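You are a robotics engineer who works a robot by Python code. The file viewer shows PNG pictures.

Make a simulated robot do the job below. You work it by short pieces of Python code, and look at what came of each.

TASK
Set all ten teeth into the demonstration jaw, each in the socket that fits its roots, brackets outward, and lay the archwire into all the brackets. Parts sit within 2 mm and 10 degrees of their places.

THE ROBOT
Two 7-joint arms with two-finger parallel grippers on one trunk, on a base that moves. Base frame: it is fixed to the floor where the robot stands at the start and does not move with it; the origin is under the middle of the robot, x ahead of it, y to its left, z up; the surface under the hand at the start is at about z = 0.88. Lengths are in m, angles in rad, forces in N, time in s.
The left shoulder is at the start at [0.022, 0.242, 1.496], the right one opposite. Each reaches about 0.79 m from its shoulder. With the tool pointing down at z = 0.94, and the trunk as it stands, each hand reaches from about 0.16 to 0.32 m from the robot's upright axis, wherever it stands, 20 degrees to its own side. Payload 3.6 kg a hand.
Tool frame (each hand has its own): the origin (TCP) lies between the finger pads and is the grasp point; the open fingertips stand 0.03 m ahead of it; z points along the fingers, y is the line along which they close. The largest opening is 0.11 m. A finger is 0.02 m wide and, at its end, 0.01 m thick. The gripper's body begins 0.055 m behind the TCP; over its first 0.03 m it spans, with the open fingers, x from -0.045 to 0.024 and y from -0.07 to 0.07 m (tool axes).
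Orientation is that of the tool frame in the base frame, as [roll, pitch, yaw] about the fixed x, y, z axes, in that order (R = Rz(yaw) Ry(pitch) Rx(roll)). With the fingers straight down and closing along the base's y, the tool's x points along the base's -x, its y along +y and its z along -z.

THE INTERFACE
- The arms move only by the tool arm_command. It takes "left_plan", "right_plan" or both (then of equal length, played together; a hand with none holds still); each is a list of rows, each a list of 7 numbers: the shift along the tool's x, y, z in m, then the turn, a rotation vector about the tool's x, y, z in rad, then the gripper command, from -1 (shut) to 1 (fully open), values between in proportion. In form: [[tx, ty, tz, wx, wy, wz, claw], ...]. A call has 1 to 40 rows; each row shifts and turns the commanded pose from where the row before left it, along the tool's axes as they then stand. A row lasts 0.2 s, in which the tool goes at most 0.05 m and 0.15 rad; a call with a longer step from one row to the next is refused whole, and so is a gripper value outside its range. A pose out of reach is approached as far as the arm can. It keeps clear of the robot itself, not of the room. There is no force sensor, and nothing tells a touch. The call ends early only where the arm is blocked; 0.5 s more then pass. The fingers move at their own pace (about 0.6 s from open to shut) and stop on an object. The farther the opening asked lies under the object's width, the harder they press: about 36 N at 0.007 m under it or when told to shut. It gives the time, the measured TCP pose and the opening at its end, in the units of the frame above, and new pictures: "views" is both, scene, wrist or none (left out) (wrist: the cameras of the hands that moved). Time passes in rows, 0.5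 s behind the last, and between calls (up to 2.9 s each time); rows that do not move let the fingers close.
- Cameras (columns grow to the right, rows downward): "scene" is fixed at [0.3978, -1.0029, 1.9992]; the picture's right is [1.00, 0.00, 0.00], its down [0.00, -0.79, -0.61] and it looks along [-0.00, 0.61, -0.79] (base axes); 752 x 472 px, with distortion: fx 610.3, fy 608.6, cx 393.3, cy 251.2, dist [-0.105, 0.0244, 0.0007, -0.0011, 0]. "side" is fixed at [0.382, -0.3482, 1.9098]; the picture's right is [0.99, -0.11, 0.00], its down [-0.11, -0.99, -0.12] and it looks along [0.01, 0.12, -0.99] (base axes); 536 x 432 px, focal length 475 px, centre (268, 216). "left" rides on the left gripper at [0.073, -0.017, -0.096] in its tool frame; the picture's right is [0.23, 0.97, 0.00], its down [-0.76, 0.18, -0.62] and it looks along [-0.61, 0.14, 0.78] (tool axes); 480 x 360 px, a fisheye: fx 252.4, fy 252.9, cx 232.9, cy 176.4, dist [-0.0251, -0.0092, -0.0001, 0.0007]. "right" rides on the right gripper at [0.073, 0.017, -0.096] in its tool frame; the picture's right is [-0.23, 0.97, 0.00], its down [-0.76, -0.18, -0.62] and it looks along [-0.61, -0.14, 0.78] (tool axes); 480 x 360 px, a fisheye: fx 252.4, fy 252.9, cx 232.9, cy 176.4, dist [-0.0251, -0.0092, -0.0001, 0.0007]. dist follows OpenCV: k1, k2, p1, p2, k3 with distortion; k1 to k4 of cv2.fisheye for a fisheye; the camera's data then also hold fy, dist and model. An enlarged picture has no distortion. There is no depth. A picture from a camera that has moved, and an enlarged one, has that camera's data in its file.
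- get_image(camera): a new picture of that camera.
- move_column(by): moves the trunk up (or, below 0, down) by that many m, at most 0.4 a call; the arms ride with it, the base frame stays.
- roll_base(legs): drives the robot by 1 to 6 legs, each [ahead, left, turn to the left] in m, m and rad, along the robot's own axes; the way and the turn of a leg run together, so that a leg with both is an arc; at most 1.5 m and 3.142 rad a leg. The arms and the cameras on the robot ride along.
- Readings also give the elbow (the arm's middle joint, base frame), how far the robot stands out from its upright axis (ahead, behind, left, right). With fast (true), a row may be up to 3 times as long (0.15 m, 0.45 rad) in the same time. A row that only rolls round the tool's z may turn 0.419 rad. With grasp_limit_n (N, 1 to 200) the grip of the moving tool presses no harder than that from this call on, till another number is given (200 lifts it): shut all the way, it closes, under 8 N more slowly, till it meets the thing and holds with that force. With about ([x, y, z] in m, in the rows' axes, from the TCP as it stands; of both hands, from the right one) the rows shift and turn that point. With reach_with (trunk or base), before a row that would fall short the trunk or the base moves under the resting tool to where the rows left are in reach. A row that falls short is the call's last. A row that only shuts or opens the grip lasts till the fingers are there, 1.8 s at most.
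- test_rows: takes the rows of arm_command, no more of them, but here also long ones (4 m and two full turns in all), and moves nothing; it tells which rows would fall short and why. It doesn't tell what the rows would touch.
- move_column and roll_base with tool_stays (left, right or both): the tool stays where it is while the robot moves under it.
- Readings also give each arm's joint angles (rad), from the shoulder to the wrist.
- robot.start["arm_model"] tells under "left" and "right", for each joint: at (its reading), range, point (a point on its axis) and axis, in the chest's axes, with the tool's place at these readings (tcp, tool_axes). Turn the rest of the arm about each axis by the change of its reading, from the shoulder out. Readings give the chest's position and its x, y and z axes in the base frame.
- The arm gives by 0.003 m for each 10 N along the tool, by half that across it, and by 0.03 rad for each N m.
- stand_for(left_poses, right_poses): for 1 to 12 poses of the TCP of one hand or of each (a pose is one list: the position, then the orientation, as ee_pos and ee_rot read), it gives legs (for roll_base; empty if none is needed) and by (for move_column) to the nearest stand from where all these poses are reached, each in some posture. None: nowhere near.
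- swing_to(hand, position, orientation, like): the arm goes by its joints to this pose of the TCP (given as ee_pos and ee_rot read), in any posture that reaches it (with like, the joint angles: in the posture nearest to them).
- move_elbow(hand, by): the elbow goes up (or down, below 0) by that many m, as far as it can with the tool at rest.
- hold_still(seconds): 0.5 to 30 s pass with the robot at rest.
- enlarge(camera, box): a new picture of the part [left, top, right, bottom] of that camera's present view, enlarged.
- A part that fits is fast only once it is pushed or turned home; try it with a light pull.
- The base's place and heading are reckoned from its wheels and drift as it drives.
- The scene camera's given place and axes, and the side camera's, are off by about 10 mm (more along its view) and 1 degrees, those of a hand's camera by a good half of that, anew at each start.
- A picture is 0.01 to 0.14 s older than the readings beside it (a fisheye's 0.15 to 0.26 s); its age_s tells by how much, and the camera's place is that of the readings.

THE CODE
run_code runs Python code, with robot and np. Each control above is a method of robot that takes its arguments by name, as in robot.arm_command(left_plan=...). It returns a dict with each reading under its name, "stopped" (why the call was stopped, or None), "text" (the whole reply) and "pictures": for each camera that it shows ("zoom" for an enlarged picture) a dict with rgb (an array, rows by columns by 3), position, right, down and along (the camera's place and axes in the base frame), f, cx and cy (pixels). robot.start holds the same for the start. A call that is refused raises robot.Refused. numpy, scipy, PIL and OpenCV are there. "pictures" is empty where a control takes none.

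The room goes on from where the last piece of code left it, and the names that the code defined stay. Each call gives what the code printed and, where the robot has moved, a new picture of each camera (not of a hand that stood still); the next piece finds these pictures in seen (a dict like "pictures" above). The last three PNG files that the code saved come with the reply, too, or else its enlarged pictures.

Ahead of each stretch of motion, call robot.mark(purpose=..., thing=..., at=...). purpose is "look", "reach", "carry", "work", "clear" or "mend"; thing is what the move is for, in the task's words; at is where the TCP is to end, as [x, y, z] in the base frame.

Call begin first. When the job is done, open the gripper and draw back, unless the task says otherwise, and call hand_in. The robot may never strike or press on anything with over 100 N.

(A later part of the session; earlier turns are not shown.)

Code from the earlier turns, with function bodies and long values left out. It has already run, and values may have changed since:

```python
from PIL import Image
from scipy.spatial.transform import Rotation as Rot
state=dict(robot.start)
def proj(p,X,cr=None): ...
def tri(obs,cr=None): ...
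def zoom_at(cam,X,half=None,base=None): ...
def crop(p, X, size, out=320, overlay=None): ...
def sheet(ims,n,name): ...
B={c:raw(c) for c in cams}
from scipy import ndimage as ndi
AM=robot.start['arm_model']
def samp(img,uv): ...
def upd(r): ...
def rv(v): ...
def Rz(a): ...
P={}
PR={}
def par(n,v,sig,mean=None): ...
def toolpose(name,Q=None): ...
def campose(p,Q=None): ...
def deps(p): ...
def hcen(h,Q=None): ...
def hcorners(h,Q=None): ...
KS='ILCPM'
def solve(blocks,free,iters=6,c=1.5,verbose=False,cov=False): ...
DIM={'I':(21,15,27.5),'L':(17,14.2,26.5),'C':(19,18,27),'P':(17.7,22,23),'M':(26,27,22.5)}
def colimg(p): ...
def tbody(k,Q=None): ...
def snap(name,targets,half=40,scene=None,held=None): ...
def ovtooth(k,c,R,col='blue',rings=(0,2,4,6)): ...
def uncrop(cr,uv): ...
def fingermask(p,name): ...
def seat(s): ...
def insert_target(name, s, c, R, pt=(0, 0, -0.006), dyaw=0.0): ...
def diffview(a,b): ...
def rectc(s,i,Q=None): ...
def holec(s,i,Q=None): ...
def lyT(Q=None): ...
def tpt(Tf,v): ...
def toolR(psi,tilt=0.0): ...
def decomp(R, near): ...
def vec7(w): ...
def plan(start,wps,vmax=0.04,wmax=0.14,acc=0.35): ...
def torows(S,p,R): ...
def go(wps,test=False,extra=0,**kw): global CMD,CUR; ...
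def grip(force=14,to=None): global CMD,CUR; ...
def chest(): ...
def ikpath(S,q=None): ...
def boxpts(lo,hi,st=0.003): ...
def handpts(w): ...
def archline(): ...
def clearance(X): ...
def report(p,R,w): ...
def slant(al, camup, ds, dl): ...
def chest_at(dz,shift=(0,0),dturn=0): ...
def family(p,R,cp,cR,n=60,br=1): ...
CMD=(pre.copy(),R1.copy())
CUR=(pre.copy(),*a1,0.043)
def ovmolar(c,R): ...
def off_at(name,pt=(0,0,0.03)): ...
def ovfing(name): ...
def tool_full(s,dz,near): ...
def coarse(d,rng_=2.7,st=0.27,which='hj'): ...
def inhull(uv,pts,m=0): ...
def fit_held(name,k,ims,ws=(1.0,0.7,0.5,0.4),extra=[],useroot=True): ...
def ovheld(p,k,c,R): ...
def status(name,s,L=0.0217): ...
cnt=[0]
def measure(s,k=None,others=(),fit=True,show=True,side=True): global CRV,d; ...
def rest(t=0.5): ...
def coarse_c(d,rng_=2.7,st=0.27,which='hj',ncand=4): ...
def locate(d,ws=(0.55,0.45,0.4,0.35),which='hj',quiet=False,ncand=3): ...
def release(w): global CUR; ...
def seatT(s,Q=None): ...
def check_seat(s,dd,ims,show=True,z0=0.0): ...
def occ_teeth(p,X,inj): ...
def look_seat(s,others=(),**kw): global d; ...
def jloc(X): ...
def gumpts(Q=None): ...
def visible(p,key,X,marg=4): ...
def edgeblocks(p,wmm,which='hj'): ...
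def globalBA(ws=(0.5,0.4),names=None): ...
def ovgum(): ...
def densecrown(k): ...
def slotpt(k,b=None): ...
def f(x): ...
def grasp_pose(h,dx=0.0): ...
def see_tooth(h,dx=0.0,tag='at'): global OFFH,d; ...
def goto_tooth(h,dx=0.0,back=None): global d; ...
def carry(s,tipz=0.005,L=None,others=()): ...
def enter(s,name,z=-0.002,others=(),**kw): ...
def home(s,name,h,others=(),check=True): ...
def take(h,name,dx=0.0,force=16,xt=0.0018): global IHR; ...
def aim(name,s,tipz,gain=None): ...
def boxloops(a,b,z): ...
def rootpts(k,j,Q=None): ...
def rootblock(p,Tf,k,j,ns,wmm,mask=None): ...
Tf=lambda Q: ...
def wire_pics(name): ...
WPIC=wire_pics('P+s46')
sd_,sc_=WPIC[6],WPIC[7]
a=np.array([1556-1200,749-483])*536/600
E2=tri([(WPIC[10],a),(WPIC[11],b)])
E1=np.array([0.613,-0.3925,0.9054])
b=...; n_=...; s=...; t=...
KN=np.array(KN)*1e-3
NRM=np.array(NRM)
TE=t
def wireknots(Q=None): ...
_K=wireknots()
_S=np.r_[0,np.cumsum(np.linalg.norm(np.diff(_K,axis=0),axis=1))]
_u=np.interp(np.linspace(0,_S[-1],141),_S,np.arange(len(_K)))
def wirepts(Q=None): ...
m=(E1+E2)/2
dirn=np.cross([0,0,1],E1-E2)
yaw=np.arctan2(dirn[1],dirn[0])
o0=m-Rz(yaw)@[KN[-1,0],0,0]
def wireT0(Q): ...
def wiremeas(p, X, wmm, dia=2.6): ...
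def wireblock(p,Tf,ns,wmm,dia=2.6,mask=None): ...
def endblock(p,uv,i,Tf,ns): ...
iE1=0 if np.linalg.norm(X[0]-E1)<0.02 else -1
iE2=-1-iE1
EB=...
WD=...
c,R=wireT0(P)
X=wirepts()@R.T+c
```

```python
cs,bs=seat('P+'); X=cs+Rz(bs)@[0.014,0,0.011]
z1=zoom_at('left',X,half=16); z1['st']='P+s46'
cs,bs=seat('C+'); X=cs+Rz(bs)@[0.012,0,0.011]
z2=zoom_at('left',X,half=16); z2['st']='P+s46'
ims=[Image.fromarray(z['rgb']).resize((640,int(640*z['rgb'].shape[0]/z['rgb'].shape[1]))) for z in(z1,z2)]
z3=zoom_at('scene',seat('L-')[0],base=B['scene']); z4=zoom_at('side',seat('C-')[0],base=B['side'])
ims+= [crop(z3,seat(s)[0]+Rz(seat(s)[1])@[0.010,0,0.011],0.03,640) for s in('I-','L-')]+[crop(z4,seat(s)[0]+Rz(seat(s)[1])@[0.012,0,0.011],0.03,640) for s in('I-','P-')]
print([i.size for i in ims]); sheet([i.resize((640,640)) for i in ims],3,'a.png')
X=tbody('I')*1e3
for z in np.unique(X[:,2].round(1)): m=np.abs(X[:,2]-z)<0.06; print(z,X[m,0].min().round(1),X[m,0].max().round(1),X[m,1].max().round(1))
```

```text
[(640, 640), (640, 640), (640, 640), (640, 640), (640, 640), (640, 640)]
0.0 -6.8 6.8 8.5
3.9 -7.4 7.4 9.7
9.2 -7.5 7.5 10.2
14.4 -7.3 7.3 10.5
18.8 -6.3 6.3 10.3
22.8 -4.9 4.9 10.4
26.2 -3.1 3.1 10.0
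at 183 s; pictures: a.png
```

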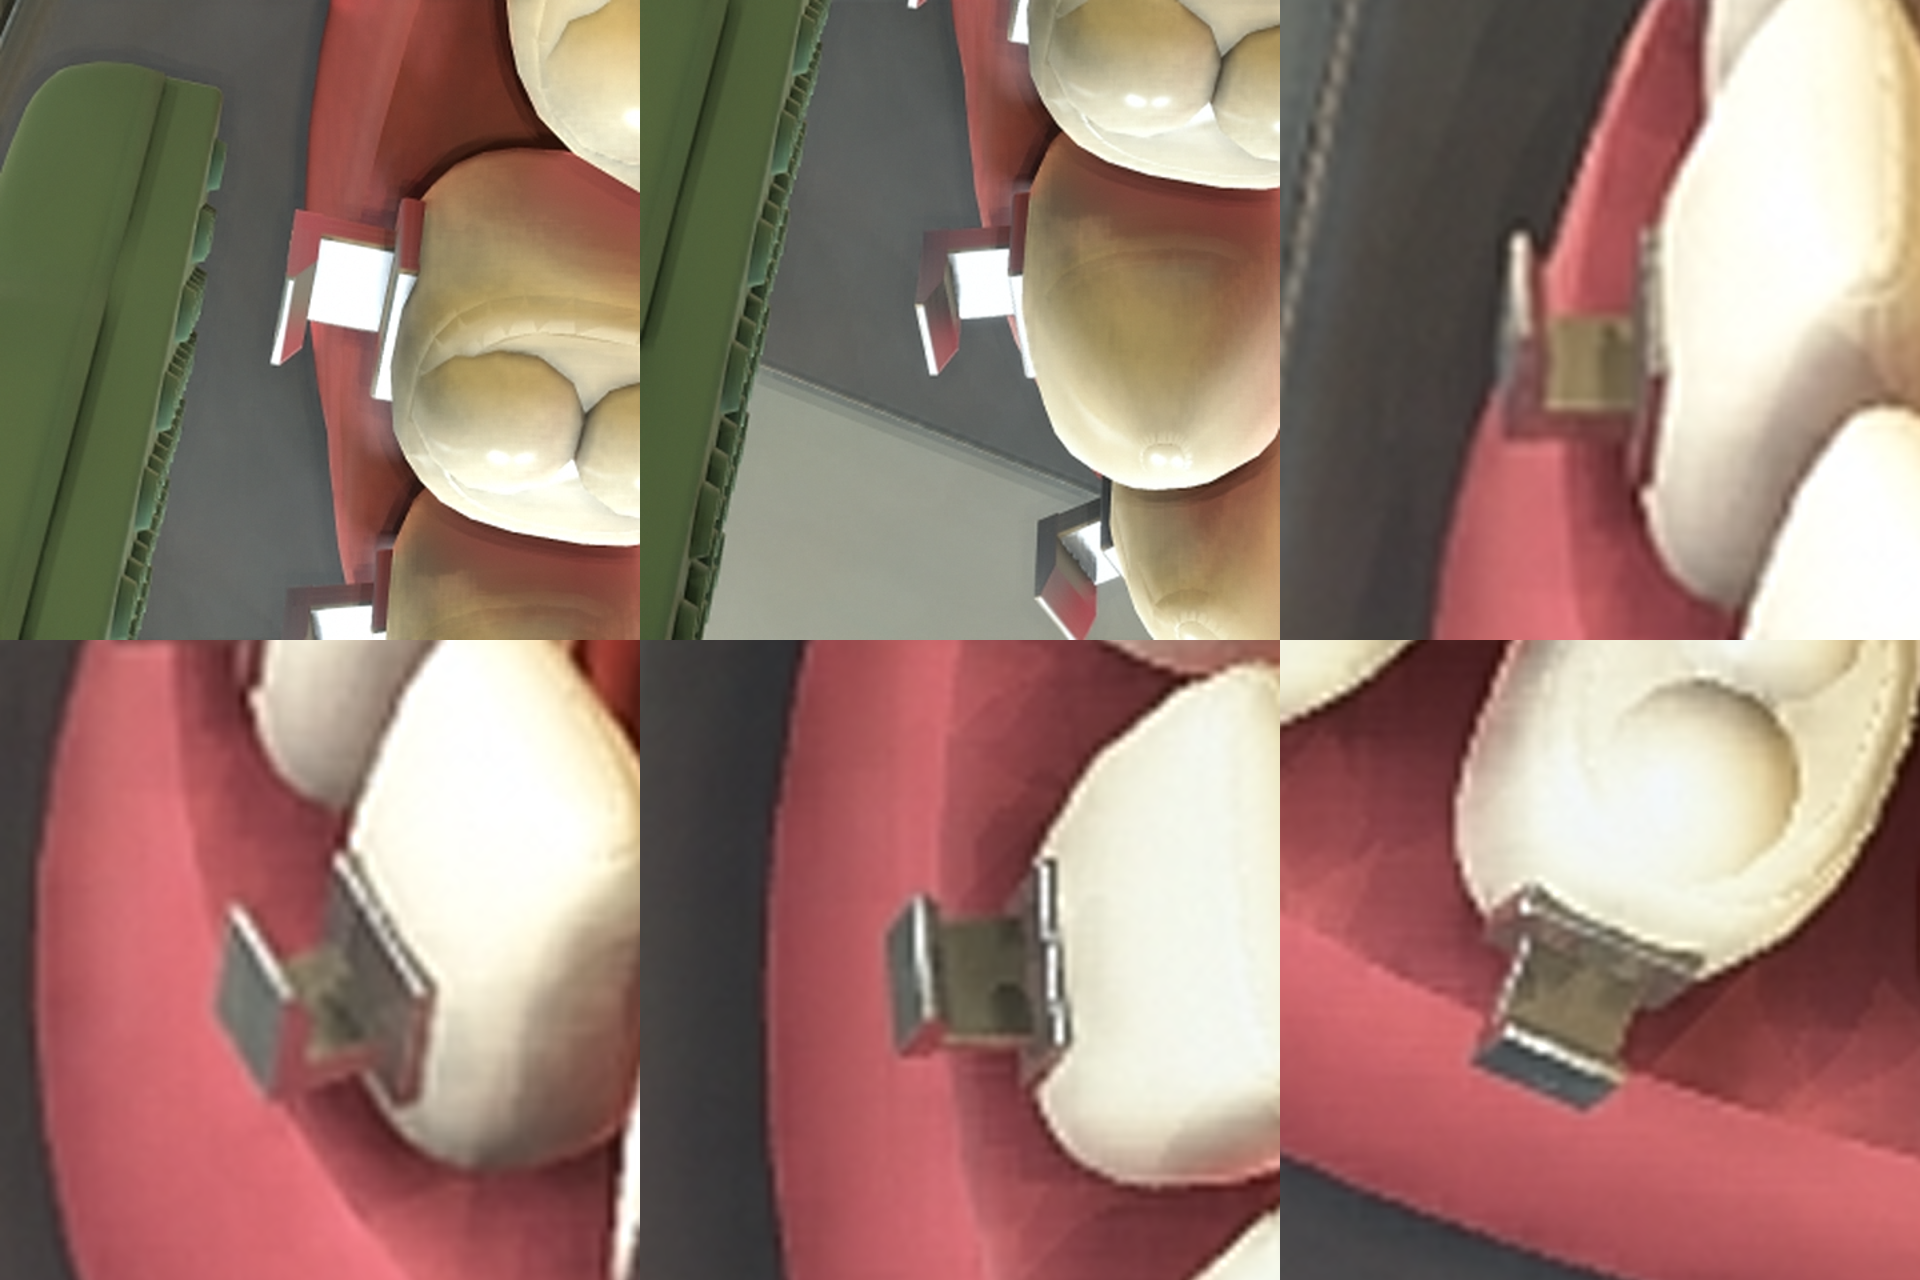

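```python
ALLS=[k+s for k in KS for s in'+-']
JO=np.array([*P['jaw'][:2],P['jaw'][3]]); JR=Rz(P['jaw'][2])
for s in ALLS:
    if 'j'+s not in P: print('no',s)
TEETH=np.vstack([densecrown(s[0])@Rz(seat(s)[1]).T+seat(s)[0] for s in ALLS])
def boxdist(X,lo,hi):
    dd=np.maximum(np.array(lo)-X,X-np.array(hi)); return np.linalg.norm(np.maximum(dd,0),axis=1)+np.minimum(dd.max(1),0)
def handdist(X,tp,tR,w):
    Y=(X-tp)@tR; h=w/2
    return {'in':min(boxdist(Y,[-.01,h,.012],[.01,h+.01,.03]).min(),boxdist(Y,[-.01,h,-.055],[.01,h+.016,.012]).min()),
            'out':min(boxdist(Y,[-.01,-h-.01,.012],[.01,-h,.03]).min(),boxdist(Y,[-.01,-h-.016,-.055],[.01,-h,.012]).min()),
            'body':boxdist(Y,[-.045,-.07,-.12],[.024,.07,-.055]).min()}
psiJ=np.degrees(P['jaw'][2])-270
print('tool axes in jaw frame, tilt +30:\n',(JR.T@toolR(psiJ,30)).round(2))
APX=np.array([0.0103,0,0])
def poseJ(th,zap,xap=0.0107,dep=0.003,sg=1):
    R=toolR(psiJ,sg*th); ap=JO+JR@[xap,0,zap]; return ap-R[:,2]*(0.03-dep),R
sg=1 if (JR.T@toolR(psiJ,30))[0,2]<0 else -1; print('sg',sg)
for th in(0,15,25,30,35,40,45,50,55,60):
    out=[]
    for w in(0.002,0.010):
        for z in np.arange(0.035,0.009,-0.00025):
            tp,tR=poseJ(th,z,sg=sg); dd=handdist(TEETH,tp,tR,w)
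            if min(dd.values())<0.001: break
        out.append((round(z*1e3-10.1,1),{k:round(v*1e3,1) for k,v in dd.items()}))
    print(th,out)
# pick-up
HP=np.vstack([np.c_[np.array([hcorners(h)[0]+(hcorners(h)[1]-hcorners(h)[0])*a+(hcorners(h)[3]-hcorners(h)[0])*b for a in np.linspace(0,1,9) for b in np.linspace(0,1,9)])] for h in range(10)])
c0,R0=wireT0(P); psiW=np.degrees(P['w0'][5])-270
print('holders in wire frame',np.array([(hcen(h)-c0)@R0*1e3 for h in range(10)]).round(0))
for th in(30,35,40,45,50):
    R=toolR(psiW,sg*th); tp=c0+R0@APX-R[:,2]*0.027; dd=handdist(HP,tp,R,0.012); hp=handpts(0.012)
    print(th,{k:round(v*1e3,1) for k,v in dd.items()},{k:round(((v@R.T+tp)[:,2].min()-0.886)*1e3,1) for k,v in hp.items()})
```

```text
tool axes in jaw frame, tilt +30:
 [[-0.   -0.87  0.5 ]
 [-1.    0.   -0.  ]
 [ 0.   -0.5  -0.87]]
sg -1
0 [(np.float64(19.9), {'in': np.float64(0.8), 'out': np.float64(7.5), 'body': np.float64(85.3)}), (np.float64(19.9), {'in': np.float64(0.8), 'out': np.float64(11.1), 'body': np.float64(85.3)})]
15 [(np.float64(18.2), {'in': np.float64(0.8), 'out': np.float64(5.9), 'body': np.float64(85.8)}), (np.float64(18.2), {'in': np.float64(0.8), 'out': np.float64(9.3), 'body': np.float64(85.8)})]
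25 [(np.float64(17.2), {'in': np.float64(0.9), 'out': np.float64(5.1), 'body': np.float64(85.9)}), (np.float64(17.2), {'in': np.float64(0.9), 'out': np.float64(7.4), 'body': np.float64(85.9)})]
30 [(np.float64(16.6), {'in': np.float64(1.0), 'out': np.float64(4.7), 'body': np.float64(86.0)}), (np.float64(16.6), {'in': np.float64(1.0), 'out': np.float64(6.2), 'body': np.float64(86.0)})]
35 [(np.float64(15.9), {'in': np.float64(0.9), 'out': np.float64(4.2), 'body': np.float64(85.9)}), (np.float64(15.9), {'in': np.float64(0.9), 'out': np.float64(4.9), 'body': np.float64(85.9)})]
40 [(np.float64(15.4), {'in': np.float64(1.0), 'out': np.float64(3.7), 'body': np.float64(86.0)}), (np.float64(15.4), {'in': np.float64(1.0), 'out': np.float64(3.7), 'body': np.float64(86.0)})]
45 [(np.float64(14.6), {'in': np.float64(0.9), 'out': np.float64(2.6), 'body': np.float64(85.9)}), (np.float64(14.6), {'in': np.float64(0.9), 'out': np.float64(2.6), 'body': np.float64(85.9)})]
50 [(np.float64(13.9), {'in': np.float64(0.9), 'out': np.float64(2.0), 'body': np.float64(85.4)}), (np.float64(13.9), {'in': np.float64(0.9), 'out': np.float64(2.0), 'body': np.float64(85.4)})]
55 [(np.float64(12.9), {'in': np.float64(0.9), 'out': np.float64(1.7), 'body': np.float64(84.0)}), (np.float64(12.9), {'in': np.float64(0.9), 'out': np.float64(1.7), 'body': np.float64(84.0)})]
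60 [(np.float64(11.9), {'in': np.float64(0.9), 'out': np.float64(1.4), 'body': np.float64(82.6)}), (np.float64(11.9), {'in': np.float64(0.9), 'out': np.float64(1.4), 'body': np.float64(82.6)})]
holders in wire frame [[ 132. -150.    5.]
 [  70. -150.    6.]
 [ 132.  -75.    5.]
 [  70.  -75.    6.]
 [ 132.   -0.    5.]
 [  70.   -0.    6.]
 [ 132.   74.    5.]
 [  70.   74.    6.]
 [ 132.  149.    6.]
 [  71.  149.    6.]]
30 {'in': np.float64(39.5), 'out': np.float64(11.5), 'body': np.float64(30.0)} {'fing': np.float64(8.4), 'body': np.float64(61.0), 'cam': np.float64(95.3)}
35 {'in': np.float64(37.1), 'out': np.float64(9.1), 'body': np.float64(21.0)} {'fing': np.float64(7.4), 'body': np.float64(52.9), 'cam': np.float64(87.3)}
40 {'in': np.float64(34.4), 'out': np.float64(6.4), 'body': np.float64(11.9)} {'fing': np.float64(6.4), 'body': np.float64(44.5), 'cam': np.float64(78.8)}
45 {'in': np.float64(31.5), 'out': np.float64(3.5), 'body': np.float64(2.6)} {'fing': np.float64(5.6), 'body': np.float64(36.0), 'cam': np.float64(69.9)}
50 {'in': np.float64(28.5), 'out': np.float64(0.5), 'body': np.float64(-4.9)} {'fing': np.float64(4.8), 'body': np.float64(27.3), 'cam': np.float64(60.6)}
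at 183 s; pictures: none, as the robot has not moved
```

```python
TH=35; DEP=0.003
Rw=toolR(psiW,-TH); pgW=c0+R0@APX-Rw[:,2]*(0.03-DEP)+Rw[:,1]*0.0005
OFFW=np.array([-0.0003,0.0009,-0.0002]); pc=pgW-OFFW; p0=CUR[0].copy(); wo=0.014
wpsW=[(p0+[0,0,0.022],CUR[1],CUR[2],CUR[3],0.013),(np.array([*p0[:2],1.01]),CUR[1],CUR[2],CUR[3],0.025,0.022),
      (pc-Rw[:,2]*0.035+[0,0,0.035],psiW,-TH,wo,0.04,0.025),(pc-Rw[:,2]*0.014,psiW,-TH,wo,0.015,0.006),(pc,psiW,-TH,wo,0.005)]
S=go(wpsW,test=True)
WX=wirepts()@R0.T+c0
for s in S:
    tR=toolR(s[3],(s[4],s[5])); print(s[:3].round(3),s[3:6].round(0),round(min(handdist(TEETH,s[:3],tR,s[6]).values())*1e3),round(min(handdist(HP,s[:3],tR,s[6]).values())*1e3),round(min(handdist(WX,s[:3],tR,s[6]).values())*1e3,1))
print([j['range'] for j in robot.start['arm_model']['left']['joints']] if 'joints' in robot.start['arm_model']['left'] else robot.start['arm_model']['left'].keys())
```

```text
19 every row is in reach
[ 0.656 -0.071  0.964] [-177.    0.    0.] 3 176 267.7
[ 0.656 -0.071  0.977] [-177.    0.    0.] 8 184 273.4
[ 0.656 -0.072  0.994] [-177.   -0.    0.] 24 195 281.5
[ 0.645 -0.092  1.009] [-173.   -2.    0.] 32 185 273.4
[ 0.626 -0.126  1.007] [-167.   -6.    0.] 28 151 243.2
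[ 0.606 -0.16   1.005] [-160.   -9.    0.] 24 120 208.0
[ 0.587 -0.194  1.003] [-154.  -13.    0.] 30 95 174.5
[ 0.568 -0.228  1.001] [-148.  -16.    0.] 55 67 143.2
[ 0.548 -0.263  0.999] [-141.  -20.    0.] 90 53 115.5
[ 0.529 -0.297  0.997] [-135.  -23.    0.] 129 52 92.5
[ 0.51  -0.331  0.996] [-129.  -27.    0.] 168 50 77.1
[ 0.491 -0.365  0.994] [-123.  -31.    0.] 206 49 65.9
[ 0.473 -0.397  0.99 ] [-117.  -34.    0.] 240 46 59.3
[ 0.47  -0.41   0.972] [-115.  -35.    0.] 250 31 42.3
[ 0.473 -0.412  0.957] [-115.  -35.    0.] 249 22 28.3
[ 0.476 -0.413  0.943] [-115.  -35.    0.] 249 11 15.2
[ 0.48  -0.415  0.935] [-115.  -35.    0.] 247 9 8.2
[ 0.482 -0.416  0.931] [-115.  -35.    0.] 245 9 5.9
[ 0.484 -0.417  0.928] [-115.  -35.    0.] 244 9 5.9
dict_keys(['at', 'range', 'point', 'axis', 'slides', 'tcp', 'tool_axes'])
at 183 s; pictures: scene, side
```

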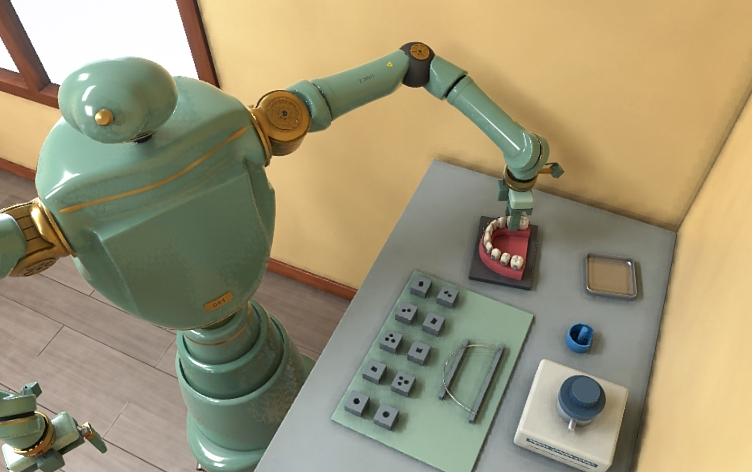

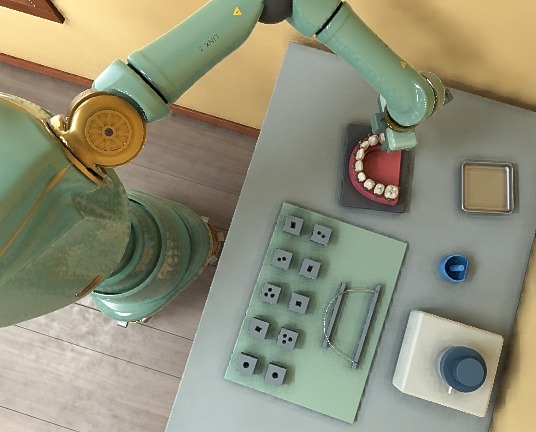

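```python
print(np.array(AM['left']['range']).round(2).tolist())
tpJ,tRJ=poseJ(23,0.028,xap=0.009,sg=-1)
w2=wpsW+[(pc+[0,0,0.07],psiW,-TH,0),(tpJ+[0,0,0.03],psiJ,-TH,0),(tpJ,psiJ,-23,0)]
S2=plan(CUR,w2); res=ikpath(S2)
for s,(q,e,el) in list(zip(S2,res))[10::2]: print(s[:3].round(3),s[3:5].round(0),q.round(2),round(e,4),el.round(3))
```

```text
[[-1.15, 2.97], [-0.4, 2.57], [-2.57, 2.57], [0.03, 2.51], [-2.86, 2.86], [-2.86, 2.86], [-3.0, 3.0]]
[ 0.511 -0.329  0.996] [-129.  -27.] [ 1.12  1.37 -1.24  2.19  1.37 -1.48  0.01] 0.0 [0.466 0.012 1.203]
[ 0.474 -0.395  0.991] [-117.  -34.] [ 1.16  1.06 -1.3   2.17  1.28 -1.87  0.58] 0.0 [ 0.478 -0.075  1.162]
[ 0.473 -0.412  0.959] [-115.  -35.] [ 1.11  0.97 -1.34  2.08  1.17 -1.86  0.64] 0.0 [ 0.473 -0.096  1.141]
[ 0.479 -0.415  0.936] [-115.  -35.] [ 1.07  0.96 -1.35  2.02  1.09 -1.78  0.6 ] 0.0 [ 0.47  -0.098  1.133]
[ 0.484 -0.417  0.928] [-115.  -35.] [ 1.06  0.95 -1.36  1.99  1.06 -1.75  0.58] 0.0 [ 0.469 -0.099  1.13 ]
[ 0.484 -0.417  0.966] [-115.  -35.] [ 1.13  0.98 -1.32  2.05  1.18 -1.84  0.6 ] 0.0 [ 0.475 -0.098  1.145]
[ 0.498 -0.375  0.998] [-113.  -35.] [ 1.15  1.13 -1.28  2.18  1.27 -1.86  0.59] 0.0 [ 0.478 -0.055  1.171]
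[ 0.522 -0.3    1.   ] [-110.  -35.] [ 1.09  1.4  -1.27  2.28  1.2  -1.68  0.51] 0.0 [0.463 0.019 1.204]
[ 0.545 -0.225  1.002] [-107.  -35.] [ 1.03  1.66 -1.3   2.33  1.11 -1.41  0.39] 0.0 [0.431 0.081 1.249]
[ 0.569 -0.151  1.003] [-104.  -35.] [ 1.    1.9  -1.37  2.3   1.03 -1.12  0.25] 0.0 [0.39  0.122 1.292]
[ 0.581 -0.113  0.987] [-103.  -28.] [ 0.94  1.95 -1.37  2.19  1.18 -0.97  0.03] 0.0 [0.381 0.127 1.305]
[ 0.581 -0.113  0.974] [-103.  -23.] [ 0.91  1.91 -1.34  2.12  1.33 -0.98 -0.07] 0.0 [0.39 0.12 1.3 ]
at 183 s; pictures: none, as the robot has not moved
```

```python
robot.mark(purpose='reach',thing='archwire',at=pgW.round(4).tolist())
go(wpsW); rest()
cnt[0]+=1; nm=f'w{cnt[0]}'; ap=c0+R0@APX
d=snap(nm,[ap,c0+R0@[-0.015,-0.055,0],c0+R0@[-0.06,-0.072,0],hcen(3),hcen(5),hcen(1),hcen(2)],half=42,scene=ap); locate(d,which='h')
z=zoom_at('side',ap,base=B['side']); z['sst']=nm; d['side']=z
tp,tR=toolpose(nm); print('apex in tool',((ap-tp)@tR*1e3).round(2),'w',state['left_width'])
def fingerloops(tp,tR,w):
    return [(np.array([[-.01,s*w/2,.02],[-.01,s*w/2,.03],[.01,s*w/2,.03],[.01,s*w/2,.02]])@tR.T+tp,'yellow') for s in(1,-1)]
ov=[(WX,'red')]+fingerloops(tp,tR,state['left_width'])
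sheet([crop(p,ap,0.05,660,ov) for p in(d['z'][0],d['scene'],d['side'])],3,'a.png')
```

```text
19 rows t 187.0 cmd [ 0.4843 -0.4171  0.9276] meas-cmd mm [0.1 0.  0.8] rot mrad [ 3.3 -0.1 -7.1] w 0.0136 q [1.145, 0.967, -1.463, 1.99, 1.061, -1.698, 0.595] elb [0.471, -0.1012, 1.1474]
rest t 187.5 [-0.2  0.   0.1] w 0.0136
w47 scores [13, 13, 13] n 19 med 0.16 p90 0.78 vis-read [ 0.3  1.5 -0.5 -0.1 -0.2  0.1] act-cmd [-0.2  1.8 -0. ] [ 2.   0.2 -7.3]
apex in tool [-0.76 -0.34 27.32] w 0.0136
at 188 s; pictures: scene, left, side, a.png
```

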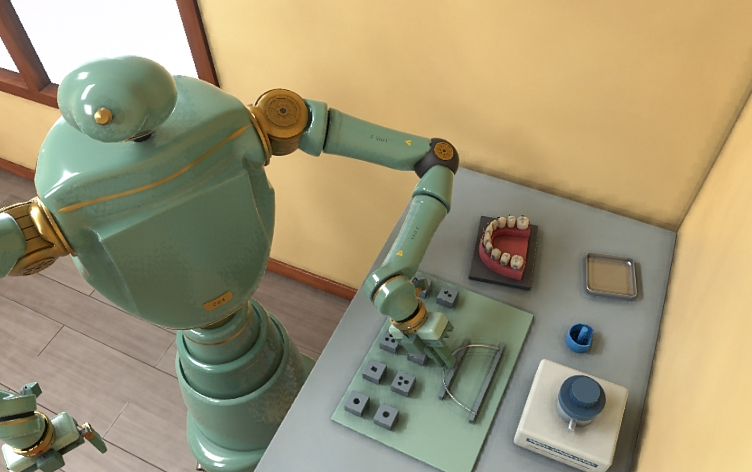

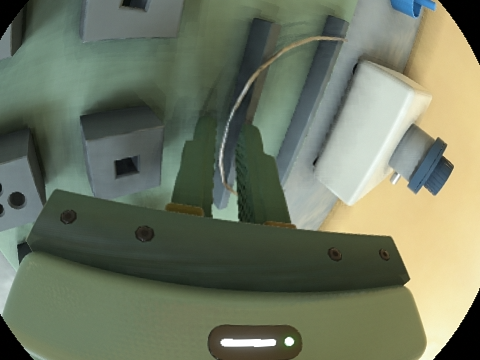

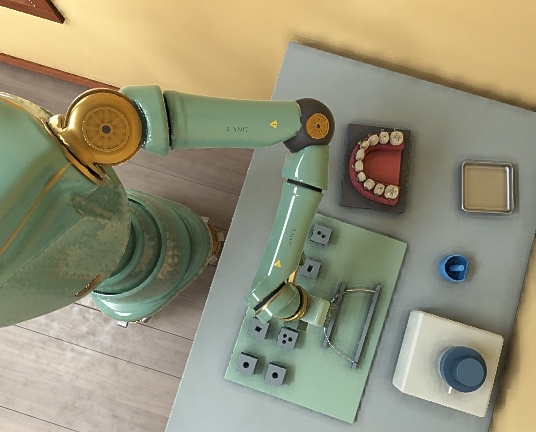

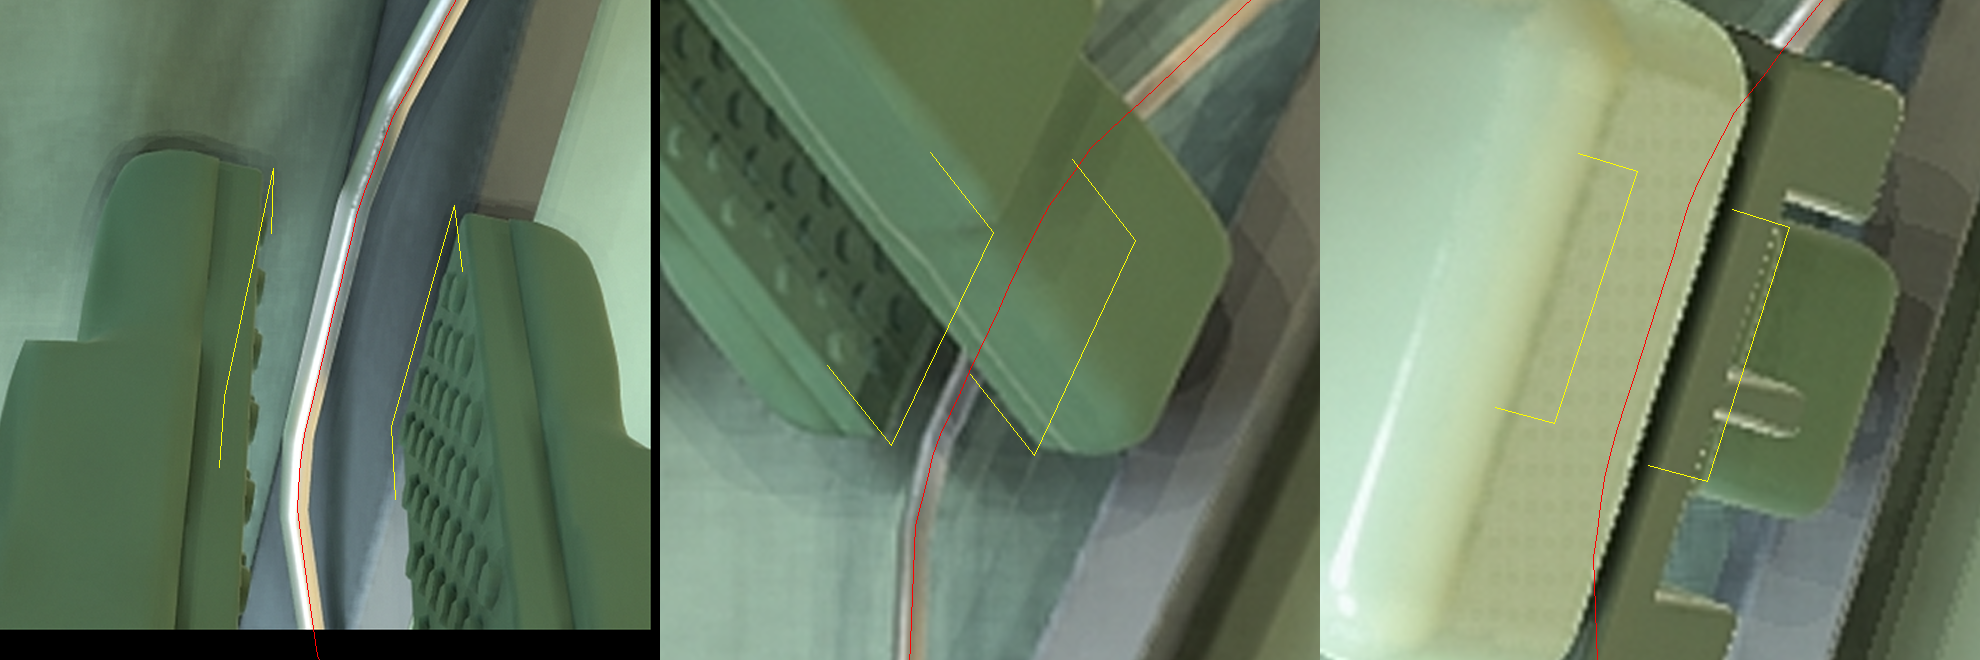

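```python
JP={}
for s in ALLS:
    ctr=seat(s)[0]+[0,0,0.012]; JP[s]=[]
    for cam in('scene','side'):
        z=zoom_at(cam,ctr,base=B[cam]); z['sst']=nm; JP[s].append(z)
for s in ALLS: check_seat(s,d,JP[s],show=False)
zz=[zoom_at(cam,JO+JR@[-0.035,0,0.01],half=h,base=B[cam]) for cam,h in(('side',56),('scene',64))]
ov=[o for s in ALLS for o in ovtooth(s[0],*seatT(s),rings=())]
sheet([crop(p,JO+JR@[-0.035,0,0.01],0.19,950,ov) for p in zz],2,'a.png')
ims=d['z'][:3]
sheet([Image.fromarray(p['rgb']).resize((640,640)) for p in ims],3,'b.png')
```

```text
Traceback (most recent call last):
  File "code61", line 17, in check_seat
    bl.append(silblock(p,Tf,k,['j'+s],wmm,mask=lambda X,p=p,fm=fm:fm(X)|occ_teeth(p,X,others),n=90,minstep=10))
              ~~~~~~~~^^^^^^^^^^^^^^^^^^^^^^^^^^^^^^^^^^^^^^^^^^^^^^^^^^^^^^^^^^^^^^^^^^^^^^^^^^^^^^^^^^^^^^^^
  File "code24", line 22, in silblock
    c,R=Tf(P); X=tbody(k)@R.T+c; uv=proj(p,X); pt,nr=hullpts(uv,n); o,Rc=campose(p); ppm=p['f']/((c-o)@Rc)[2]*1e-3
                 ~~~~~^^^
  File "code24", line 14, in tbody
    sh=(P if Q is None else Q)['sh'+k]*1e3; return crown(sh)
                                                   ~~~~~^^^^
  File "code11", line 19, in crown
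    P=np.stack([b[:,None]*cx,a[:,None]*sy,np.repeat((LV*Hh)[:,None],len(th),1)],-1)*1e-3   # x = bracket direction
                                                                    ~~~^^^^
TypeError: object of type 'int' has no len()
at 188 s; pictures: 775_zoom.png, 776_zoom.png, 777_zoom.png
```

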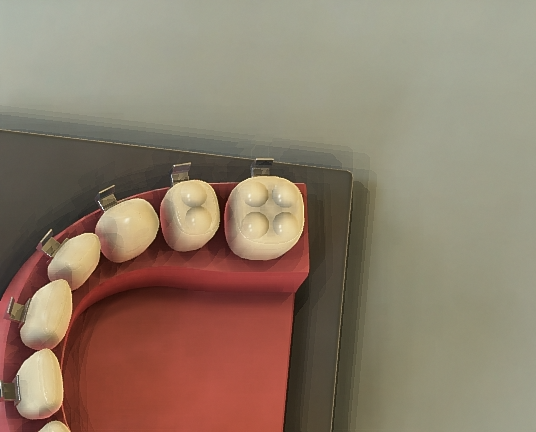

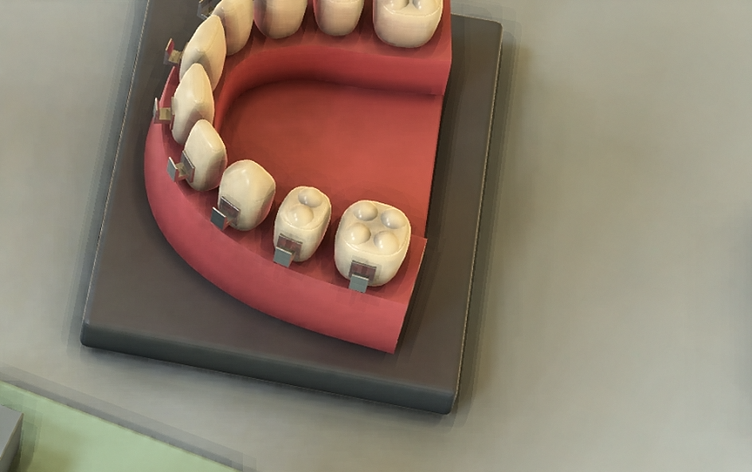

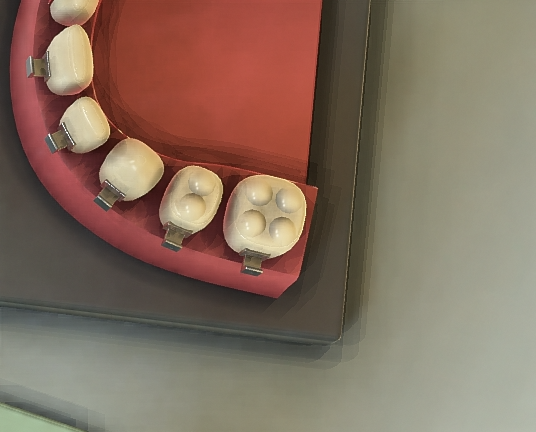

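```python
import types,dis
G=globals(); used={}
def gl(code):
    s={i.argval for i in dis.get_instructions(code) if i.opname=='LOAD_GLOBAL'}
    for c_ in code.co_consts:
        if isinstance(c_,types.CodeType): s|=gl(c_)
    return s
for k_,f_ in list(G.items()):
    if isinstance(f_,types.FunctionType) and f_.__globals__ is G:
        for n_ in gl(f_.__code__):
            if n_ in G and not isinstance(G[n_],(types.FunctionType,types.ModuleType,type)): used.setdefault(n_,[]).append(k_)
mine='t s b a m n S R0 c0 HP X E1 E2 KN NRM TE TH DEP APX WD JP JO JR sg res out hp ap z th w dd tp tR R c q e el k u n_ yaw o0 dirn ims Tf bl sd sk ov EB WX Rw pc p0 wo w1 w2 z1 z2 z3 z4 cs bs o ctr zz _K _S _u CN4 ALLS TEETH WPIC x0 x1 f'.split()
print({k_:v for k_,v in used.items() if k_ in mine})
```

```text
{'th': ['crown'], 'CN4': ['rootpts'], 'c': ['boxloops'], 'R': ['boxloops'], 'TE': ['wireknots'], 'KN': ['wireknots'], 'NRM': ['wireknots'], '_u': ['wirepts'], 'WD': ['wireblock'], 'JR': ['poseJ'], 'JO': ['poseJ']}
at 188 s; pictures: none, as the robot has not moved
```

```python
nb=sum(len(boxpts([DIM[s[0]][1]/2*1e-3,-.003,.0063],[DIM[s[0]][1]/2*1e-3+.0066,.003,.0143],.001)) for s in ALLS)
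N=(len(TEETH)-nb)/190; print(N)
th=np.linspace(0,2*np.pi,int(round(N)),endpoint=False)
print(np.abs(np.vstack([densecrown(s[0])@Rz(seat(s)[1]).T+seat(s)[0] for s in ALLS])-TEETH).max())
for s in ALLS: check_seat(s,d,JP[s],show=False)
zz=[zoom_at(cam,JO+JR@[-0.035,0,0.01],half=h,base=B[cam]) for cam,h in(('side',56),('scene',64))]
ov=[o for s in ALLS for o in ovtooth(s[0],*seatT(s),rings=())]
sheet([crop(p,JO+JR@[-0.035,0,0.01],0.19,950,ov) for p in zz],2,'a.png')
sheet([Image.fromarray(p['rgb']).resize((640,640)) for p in d['z'][:3]],3,'b.png')
```

```text
72.0
0.0
n 80 med 0.25 p90 0.69
SEAT I+ [-0.15  0.21 -0.81] [0.9 0.2 0.6] sd [ 0.1  0.1  0.2  8.5  5.5 10.3] [29, 51]
n 87 med 0.24 p90 1.03
SEAT I- [-0.01  0.1  -0.63] [0.6 0.1 0.9] sd [0.1 0.1 0.3 5.7 5.4 9.1] [21, 66]
n 81 med 0.4 p90 1.2
SEAT L+ [-0.47  0.41 -0.18] [ 0.5  0.7 -0.9] sd [ 0.1  0.1  0.1  7.7  5.6 17.2] [38, 43]
n 100 med 0.53 p90 1.17
SEAT L- [ 0.2   0.28 -0.01] [ 0.6 -0.4  0.1] sd [ 0.1  0.1  0.2  4.8  6.6 14.1] [29, 71]
n 114 med 0.46 p90 1.01
SEAT C+ [-0.34  0.27  0.18] [0.5 0.4 0.8] sd [ 0.1  0.1  0.1  5.6  6.4 18.9] [58, 56]
n 136 med 0.24 p90 0.87
SEAT C- [-0.33  0.11 -0.41] [ 0.6 -0.4 -0.6] sd [ 0.1  0.1  0.1  4.8  6.7 13.7] [62, 74]
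n 103 med 0.26 p90 1.08
SEAT P+ [ 0.2   0.2  -0.45] [ 0.6 -0.1 -0.6] sd [ 0.1  0.1  0.2  6.4 10.3 10.6] [56, 47]
n 125 med 0.26 p90 0.69
SEAT P- [-0.03 -0.02 -0.68] [ 0.  -0.1  0.1] sd [0.1 0.1 0.1 4.7 9.8 8.9] [51, 74]
n 143 med 0.28 p90 0.91
SEAT M+ [ 0.1   0.47 -0.16] [ 0.9  0.6 -0.2] sd [0.1 0.1 0.1 6.8 9.7 9.2] [66, 77]
n 135 med 0.31 p90 0.79
SEAT M- [ 0.29 -0.49 -0.34] [-0.3 -0.5  0.2] sd [ 0.1  0.1  0.1  6.7 10.   9.6] [58, 77]
at 188 s; pictures: a.png, b.png
```

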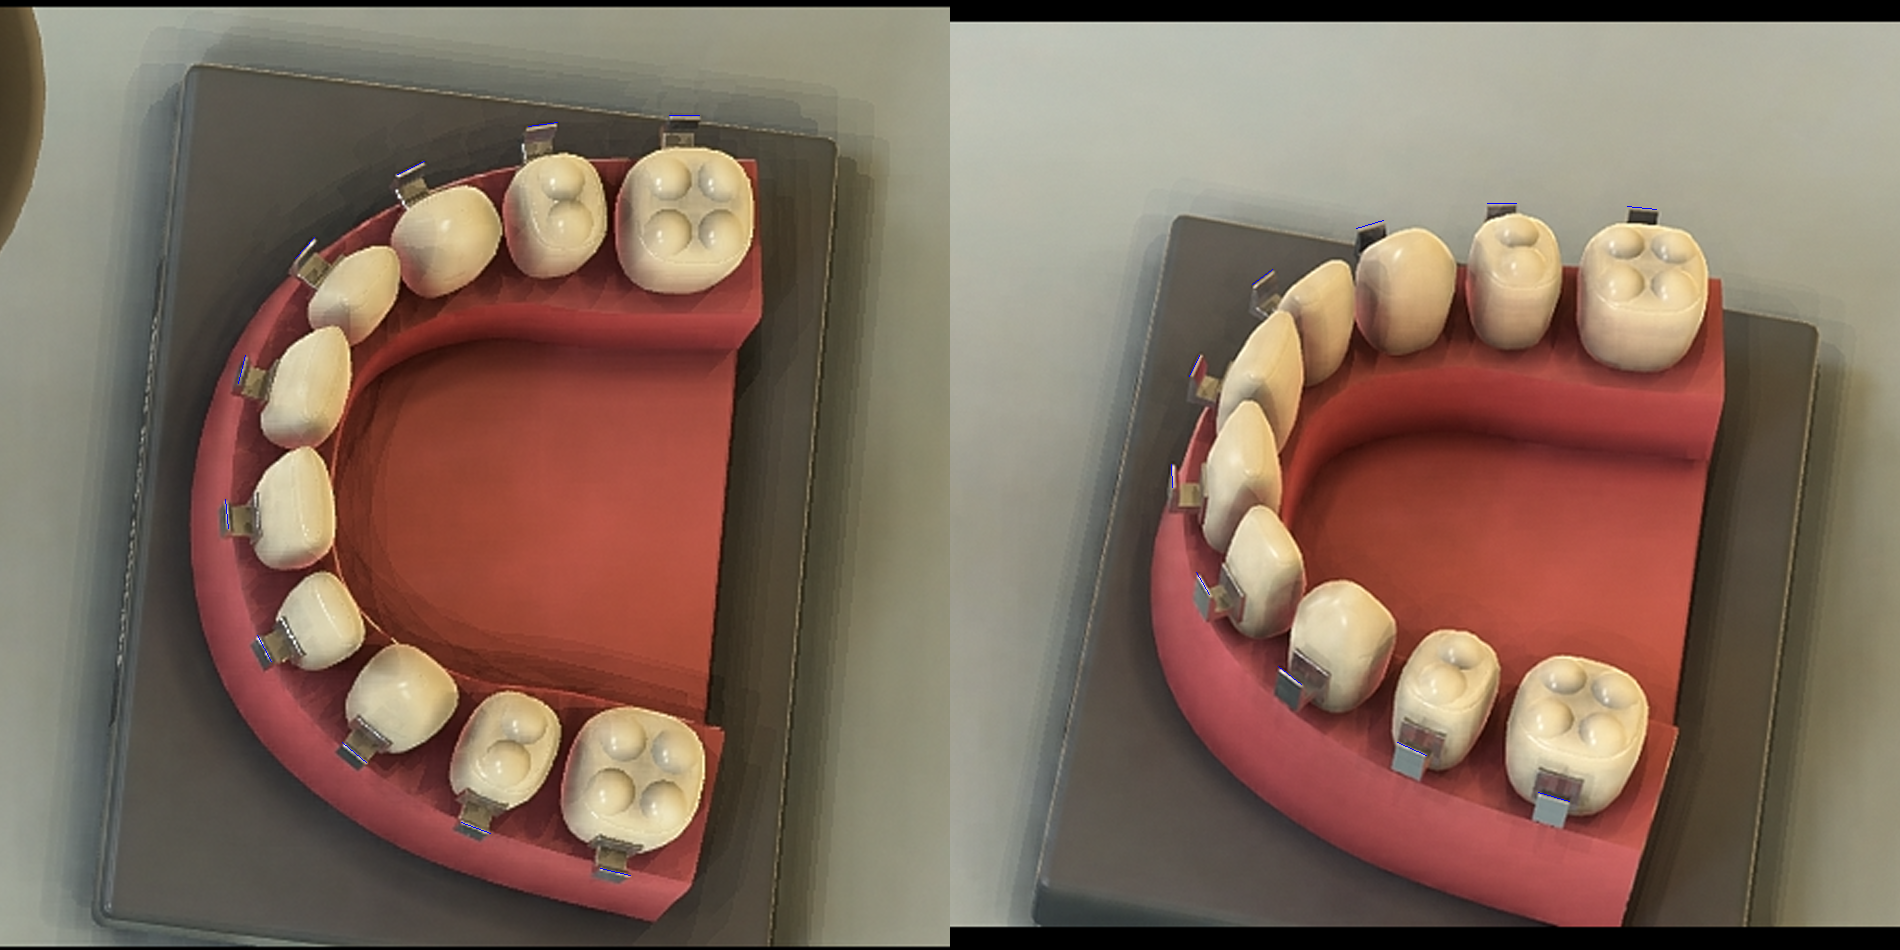

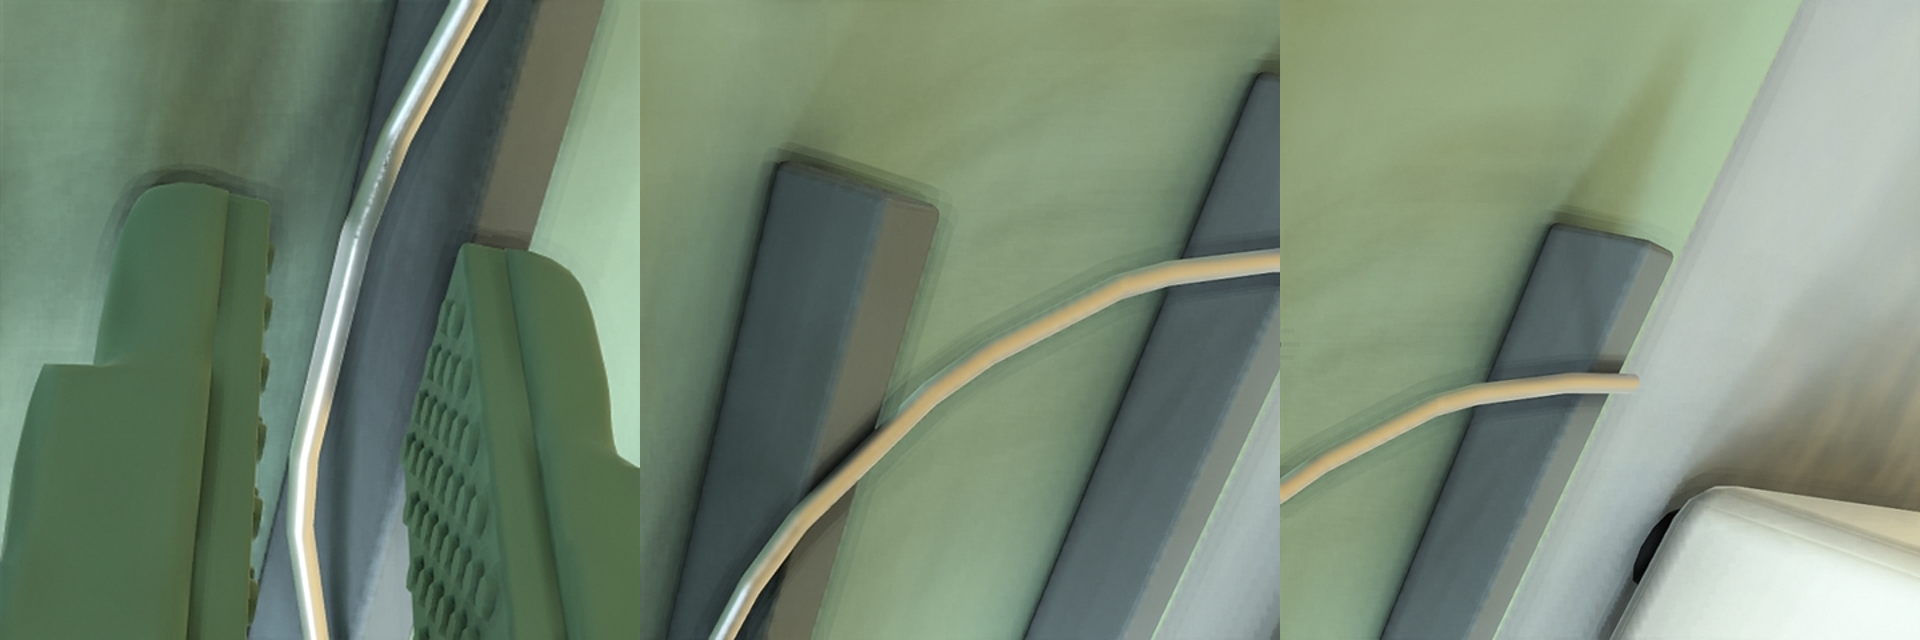

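```python
def wireblock2(p,Tf,ns,wmm,dia=2.35,mask=None,minq=3.0,keep=None):
    c,R=Tf(P); X=wirepts()@R.T+c; uv=proj(p,X); t=np.gradient(uv,axis=0); t/=np.linalg.norm(t,axis=1,keepdims=True); n=np.stack([t[:,1],-t[:,0]],1)
    o,Rc=campose(p); dep=((X-o)@Rc)[:,2]; ppm=p['f']/np.maximum(dep,0.01)*1e-3
    # stretch of a round rod across an off-axis view
    xy=(uv-[p['cx'],p['cy']])/p['f']; ppm=ppm*np.sqrt(1+((xy*n).sum(1))**2)
    s=np.arange(-wmm-dia,wmm+dia+.001,0.05); pos=uv[:,None]+(s[None,:]*ppm[:,None])[...,None]*n[:,None]; ch=colimg(p); Hh,W=p['rgb'].shape[:2]
    pr=[np.mean([samp(c_,pos+t[:,None]*a*ppm[:,None,None]) for a in(-.5,0,.5)],0) for c_ in ch]
    L=(pr[0]+pr[1]+pr[2])/3; chans=[L*0.6,(pr[0]-pr[1])*1.5,(pr[1]-pr[2])*1.0]
    g=np.sqrt(sum(ndi.gaussian_filter1d(c_,2.5,axis=1,order=1)**2 for c_ in chans))*10; g=np.minimum(g,40+0.2*(g-40))
    h=int(round(dia/2/0.05)); sc=np.sqrt(np.roll(g,h,1)*np.roll(g,-h,1)); sc=ndi.uniform_filter1d(sc,3,axis=0)
    okk=np.abs(s)<=wmm; j=np.where(okk)[0][sc[:,okk].argmax(1)]; m=(wmm+dia)*ppm
    ok=(dep>0.03)&(uv[:,0]>m)&(uv[:,0]<W-m)&(uv[:,1]>m)&(uv[:,1]<Hh-m)&(np.abs(s[j])<wmm-0.06)&(sc[np.arange(len(j)),j]>minq); ok[:2]=ok[-2:]=False
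    if mask is not None: ok&=~mask(X)
    idx=np.where(ok)[0]; e=uv[idx]+(s[j[idx]]*ppm[idx])[:,None]*n[idx]; n=n[idx]; sig=np.maximum(0.7,0.2*ppm[idx])
    if keep is not None: keep.append((p,idx,e))
    def f(Q):
        c,R=Tf(Q); return ((proj(p,wirepts(Q)[idx]@R.T+c,Q)-e)*n).sum(1)/sig
    return f,deps(p)+ns
n_='st_'+nm
for wmm in(1.2,0.8,0.5):
    bl=[wireblock2(p,wireT0,[],wmm,mask=fingermask(p,nm)) for p in d['z'][:3]]+[b for p in d['z'] if p['f']>450 for b in edgeblocks(p,0.45,'h')]
    solve(bl,[n_],iters=3,verbose=True)
print([ (len(f(P)),np.median(f(P)).round(2)) for f,_ in bl if len(f(P))],((P[n_]-PR[n_][0])*1e3).round(2))
tp,tR=toolpose(nm); print('apex in tool',((ap-tp)@tR*1e3).round(2),'wire rot',np.degrees(Rot.from_matrix(Rw.T@tR).as_rotvec()).round(2))
sheet([crop(p,X_,0.05,640,[(WX,'red')]) for p,X_ in zip(d['z'][:3],[ap,c0+R0@[-0.015,-0.055,0],c0+R0@[-0.06,-0.072,0]])],3,'b.png')
```

```text
n 119 med 0.44 p90 0.81
n 121 med 0.45 p90 0.79
n 122 med 0.26 p90 0.77
[(28, np.float64(0.51)), (41, np.float64(0.0)), (33, np.float64(0.24)), (20, np.float64(-0.09))] [ 0.38  1.73  0.01 -0.8  -1.53  0.91]
apex in tool [-1.   -0.62 27.77] wire rot [ 0.02 -0.24  0.44]
at 188 s; pictures: b.png
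```

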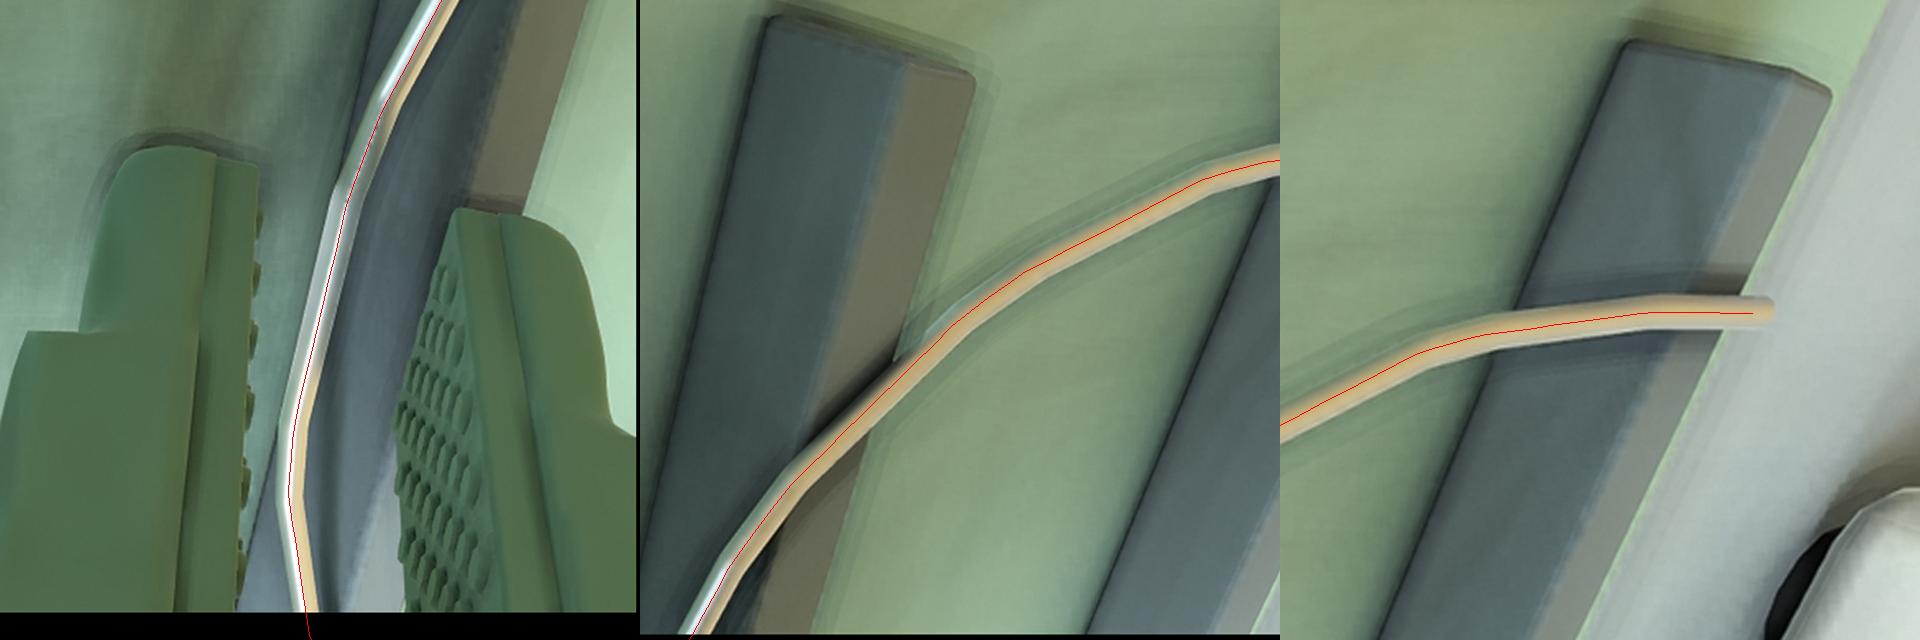

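```python
p1=CUR[0]+tR@np.array([-0.0009,-0.0001,0.0012])
rows,p_,R_=torows([vec7((p1,CUR[1],CUR[2],CUR[3]))],*CMD); rows+=[[0,0,0,0,0,0,rows[-1][6]],[0,0,0,0,0,0,-1.0],[0,0,0,0,0,0,-1.0]]
r=upd(robot.arm_command(left_plan=rows,grasp_limit_n=30)); CMD=(p_,R_); CUR=(p_.copy(),CUR[1],CUR[2],0.0); print(r['time_s'],r['left_width'],r['stopped'])
def wire_station(Tguess,tag='w',extra=()):
    global d
    cnt[0]+=1; name=f'{tag}{cnt[0]}'; c,R=Tguess
    pts=[c+R@np.array(v) for v in([0.0103,0,0],[-0.012,-0.052,0],[-0.06,-0.072,0])]
    d=snap(name,pts+list(extra),half=42); d['fix']=[]
    for v in([-0.01,-0.04,0],[-0.01,0.04,0],[-0.06,-0.06,0],[-0.06,0.06,0]):
        for cam in('side','scene'):
            z=zoom_at(cam,c+R@np.array(v),base=B[cam]); z['sst']=name; d['fix'].append(z)
    return name
nm=wire_station((c0,R0),extra=[hcen(3),hcen(5)])
sheet([crop(d['z'][0],ap,0.05,640,[(WX,'red')]),crop(d['z'][2],c0+R0@[-0.06,-0.072,0],0.05,640,[(WX,'red')]),crop(d['fix'][3],ap,0.05,640,[(WX,'red')])],3,'b.png')
```

```text
189.0 0.0009 None
at 189 s; pictures: scene, left, side, b.png
```

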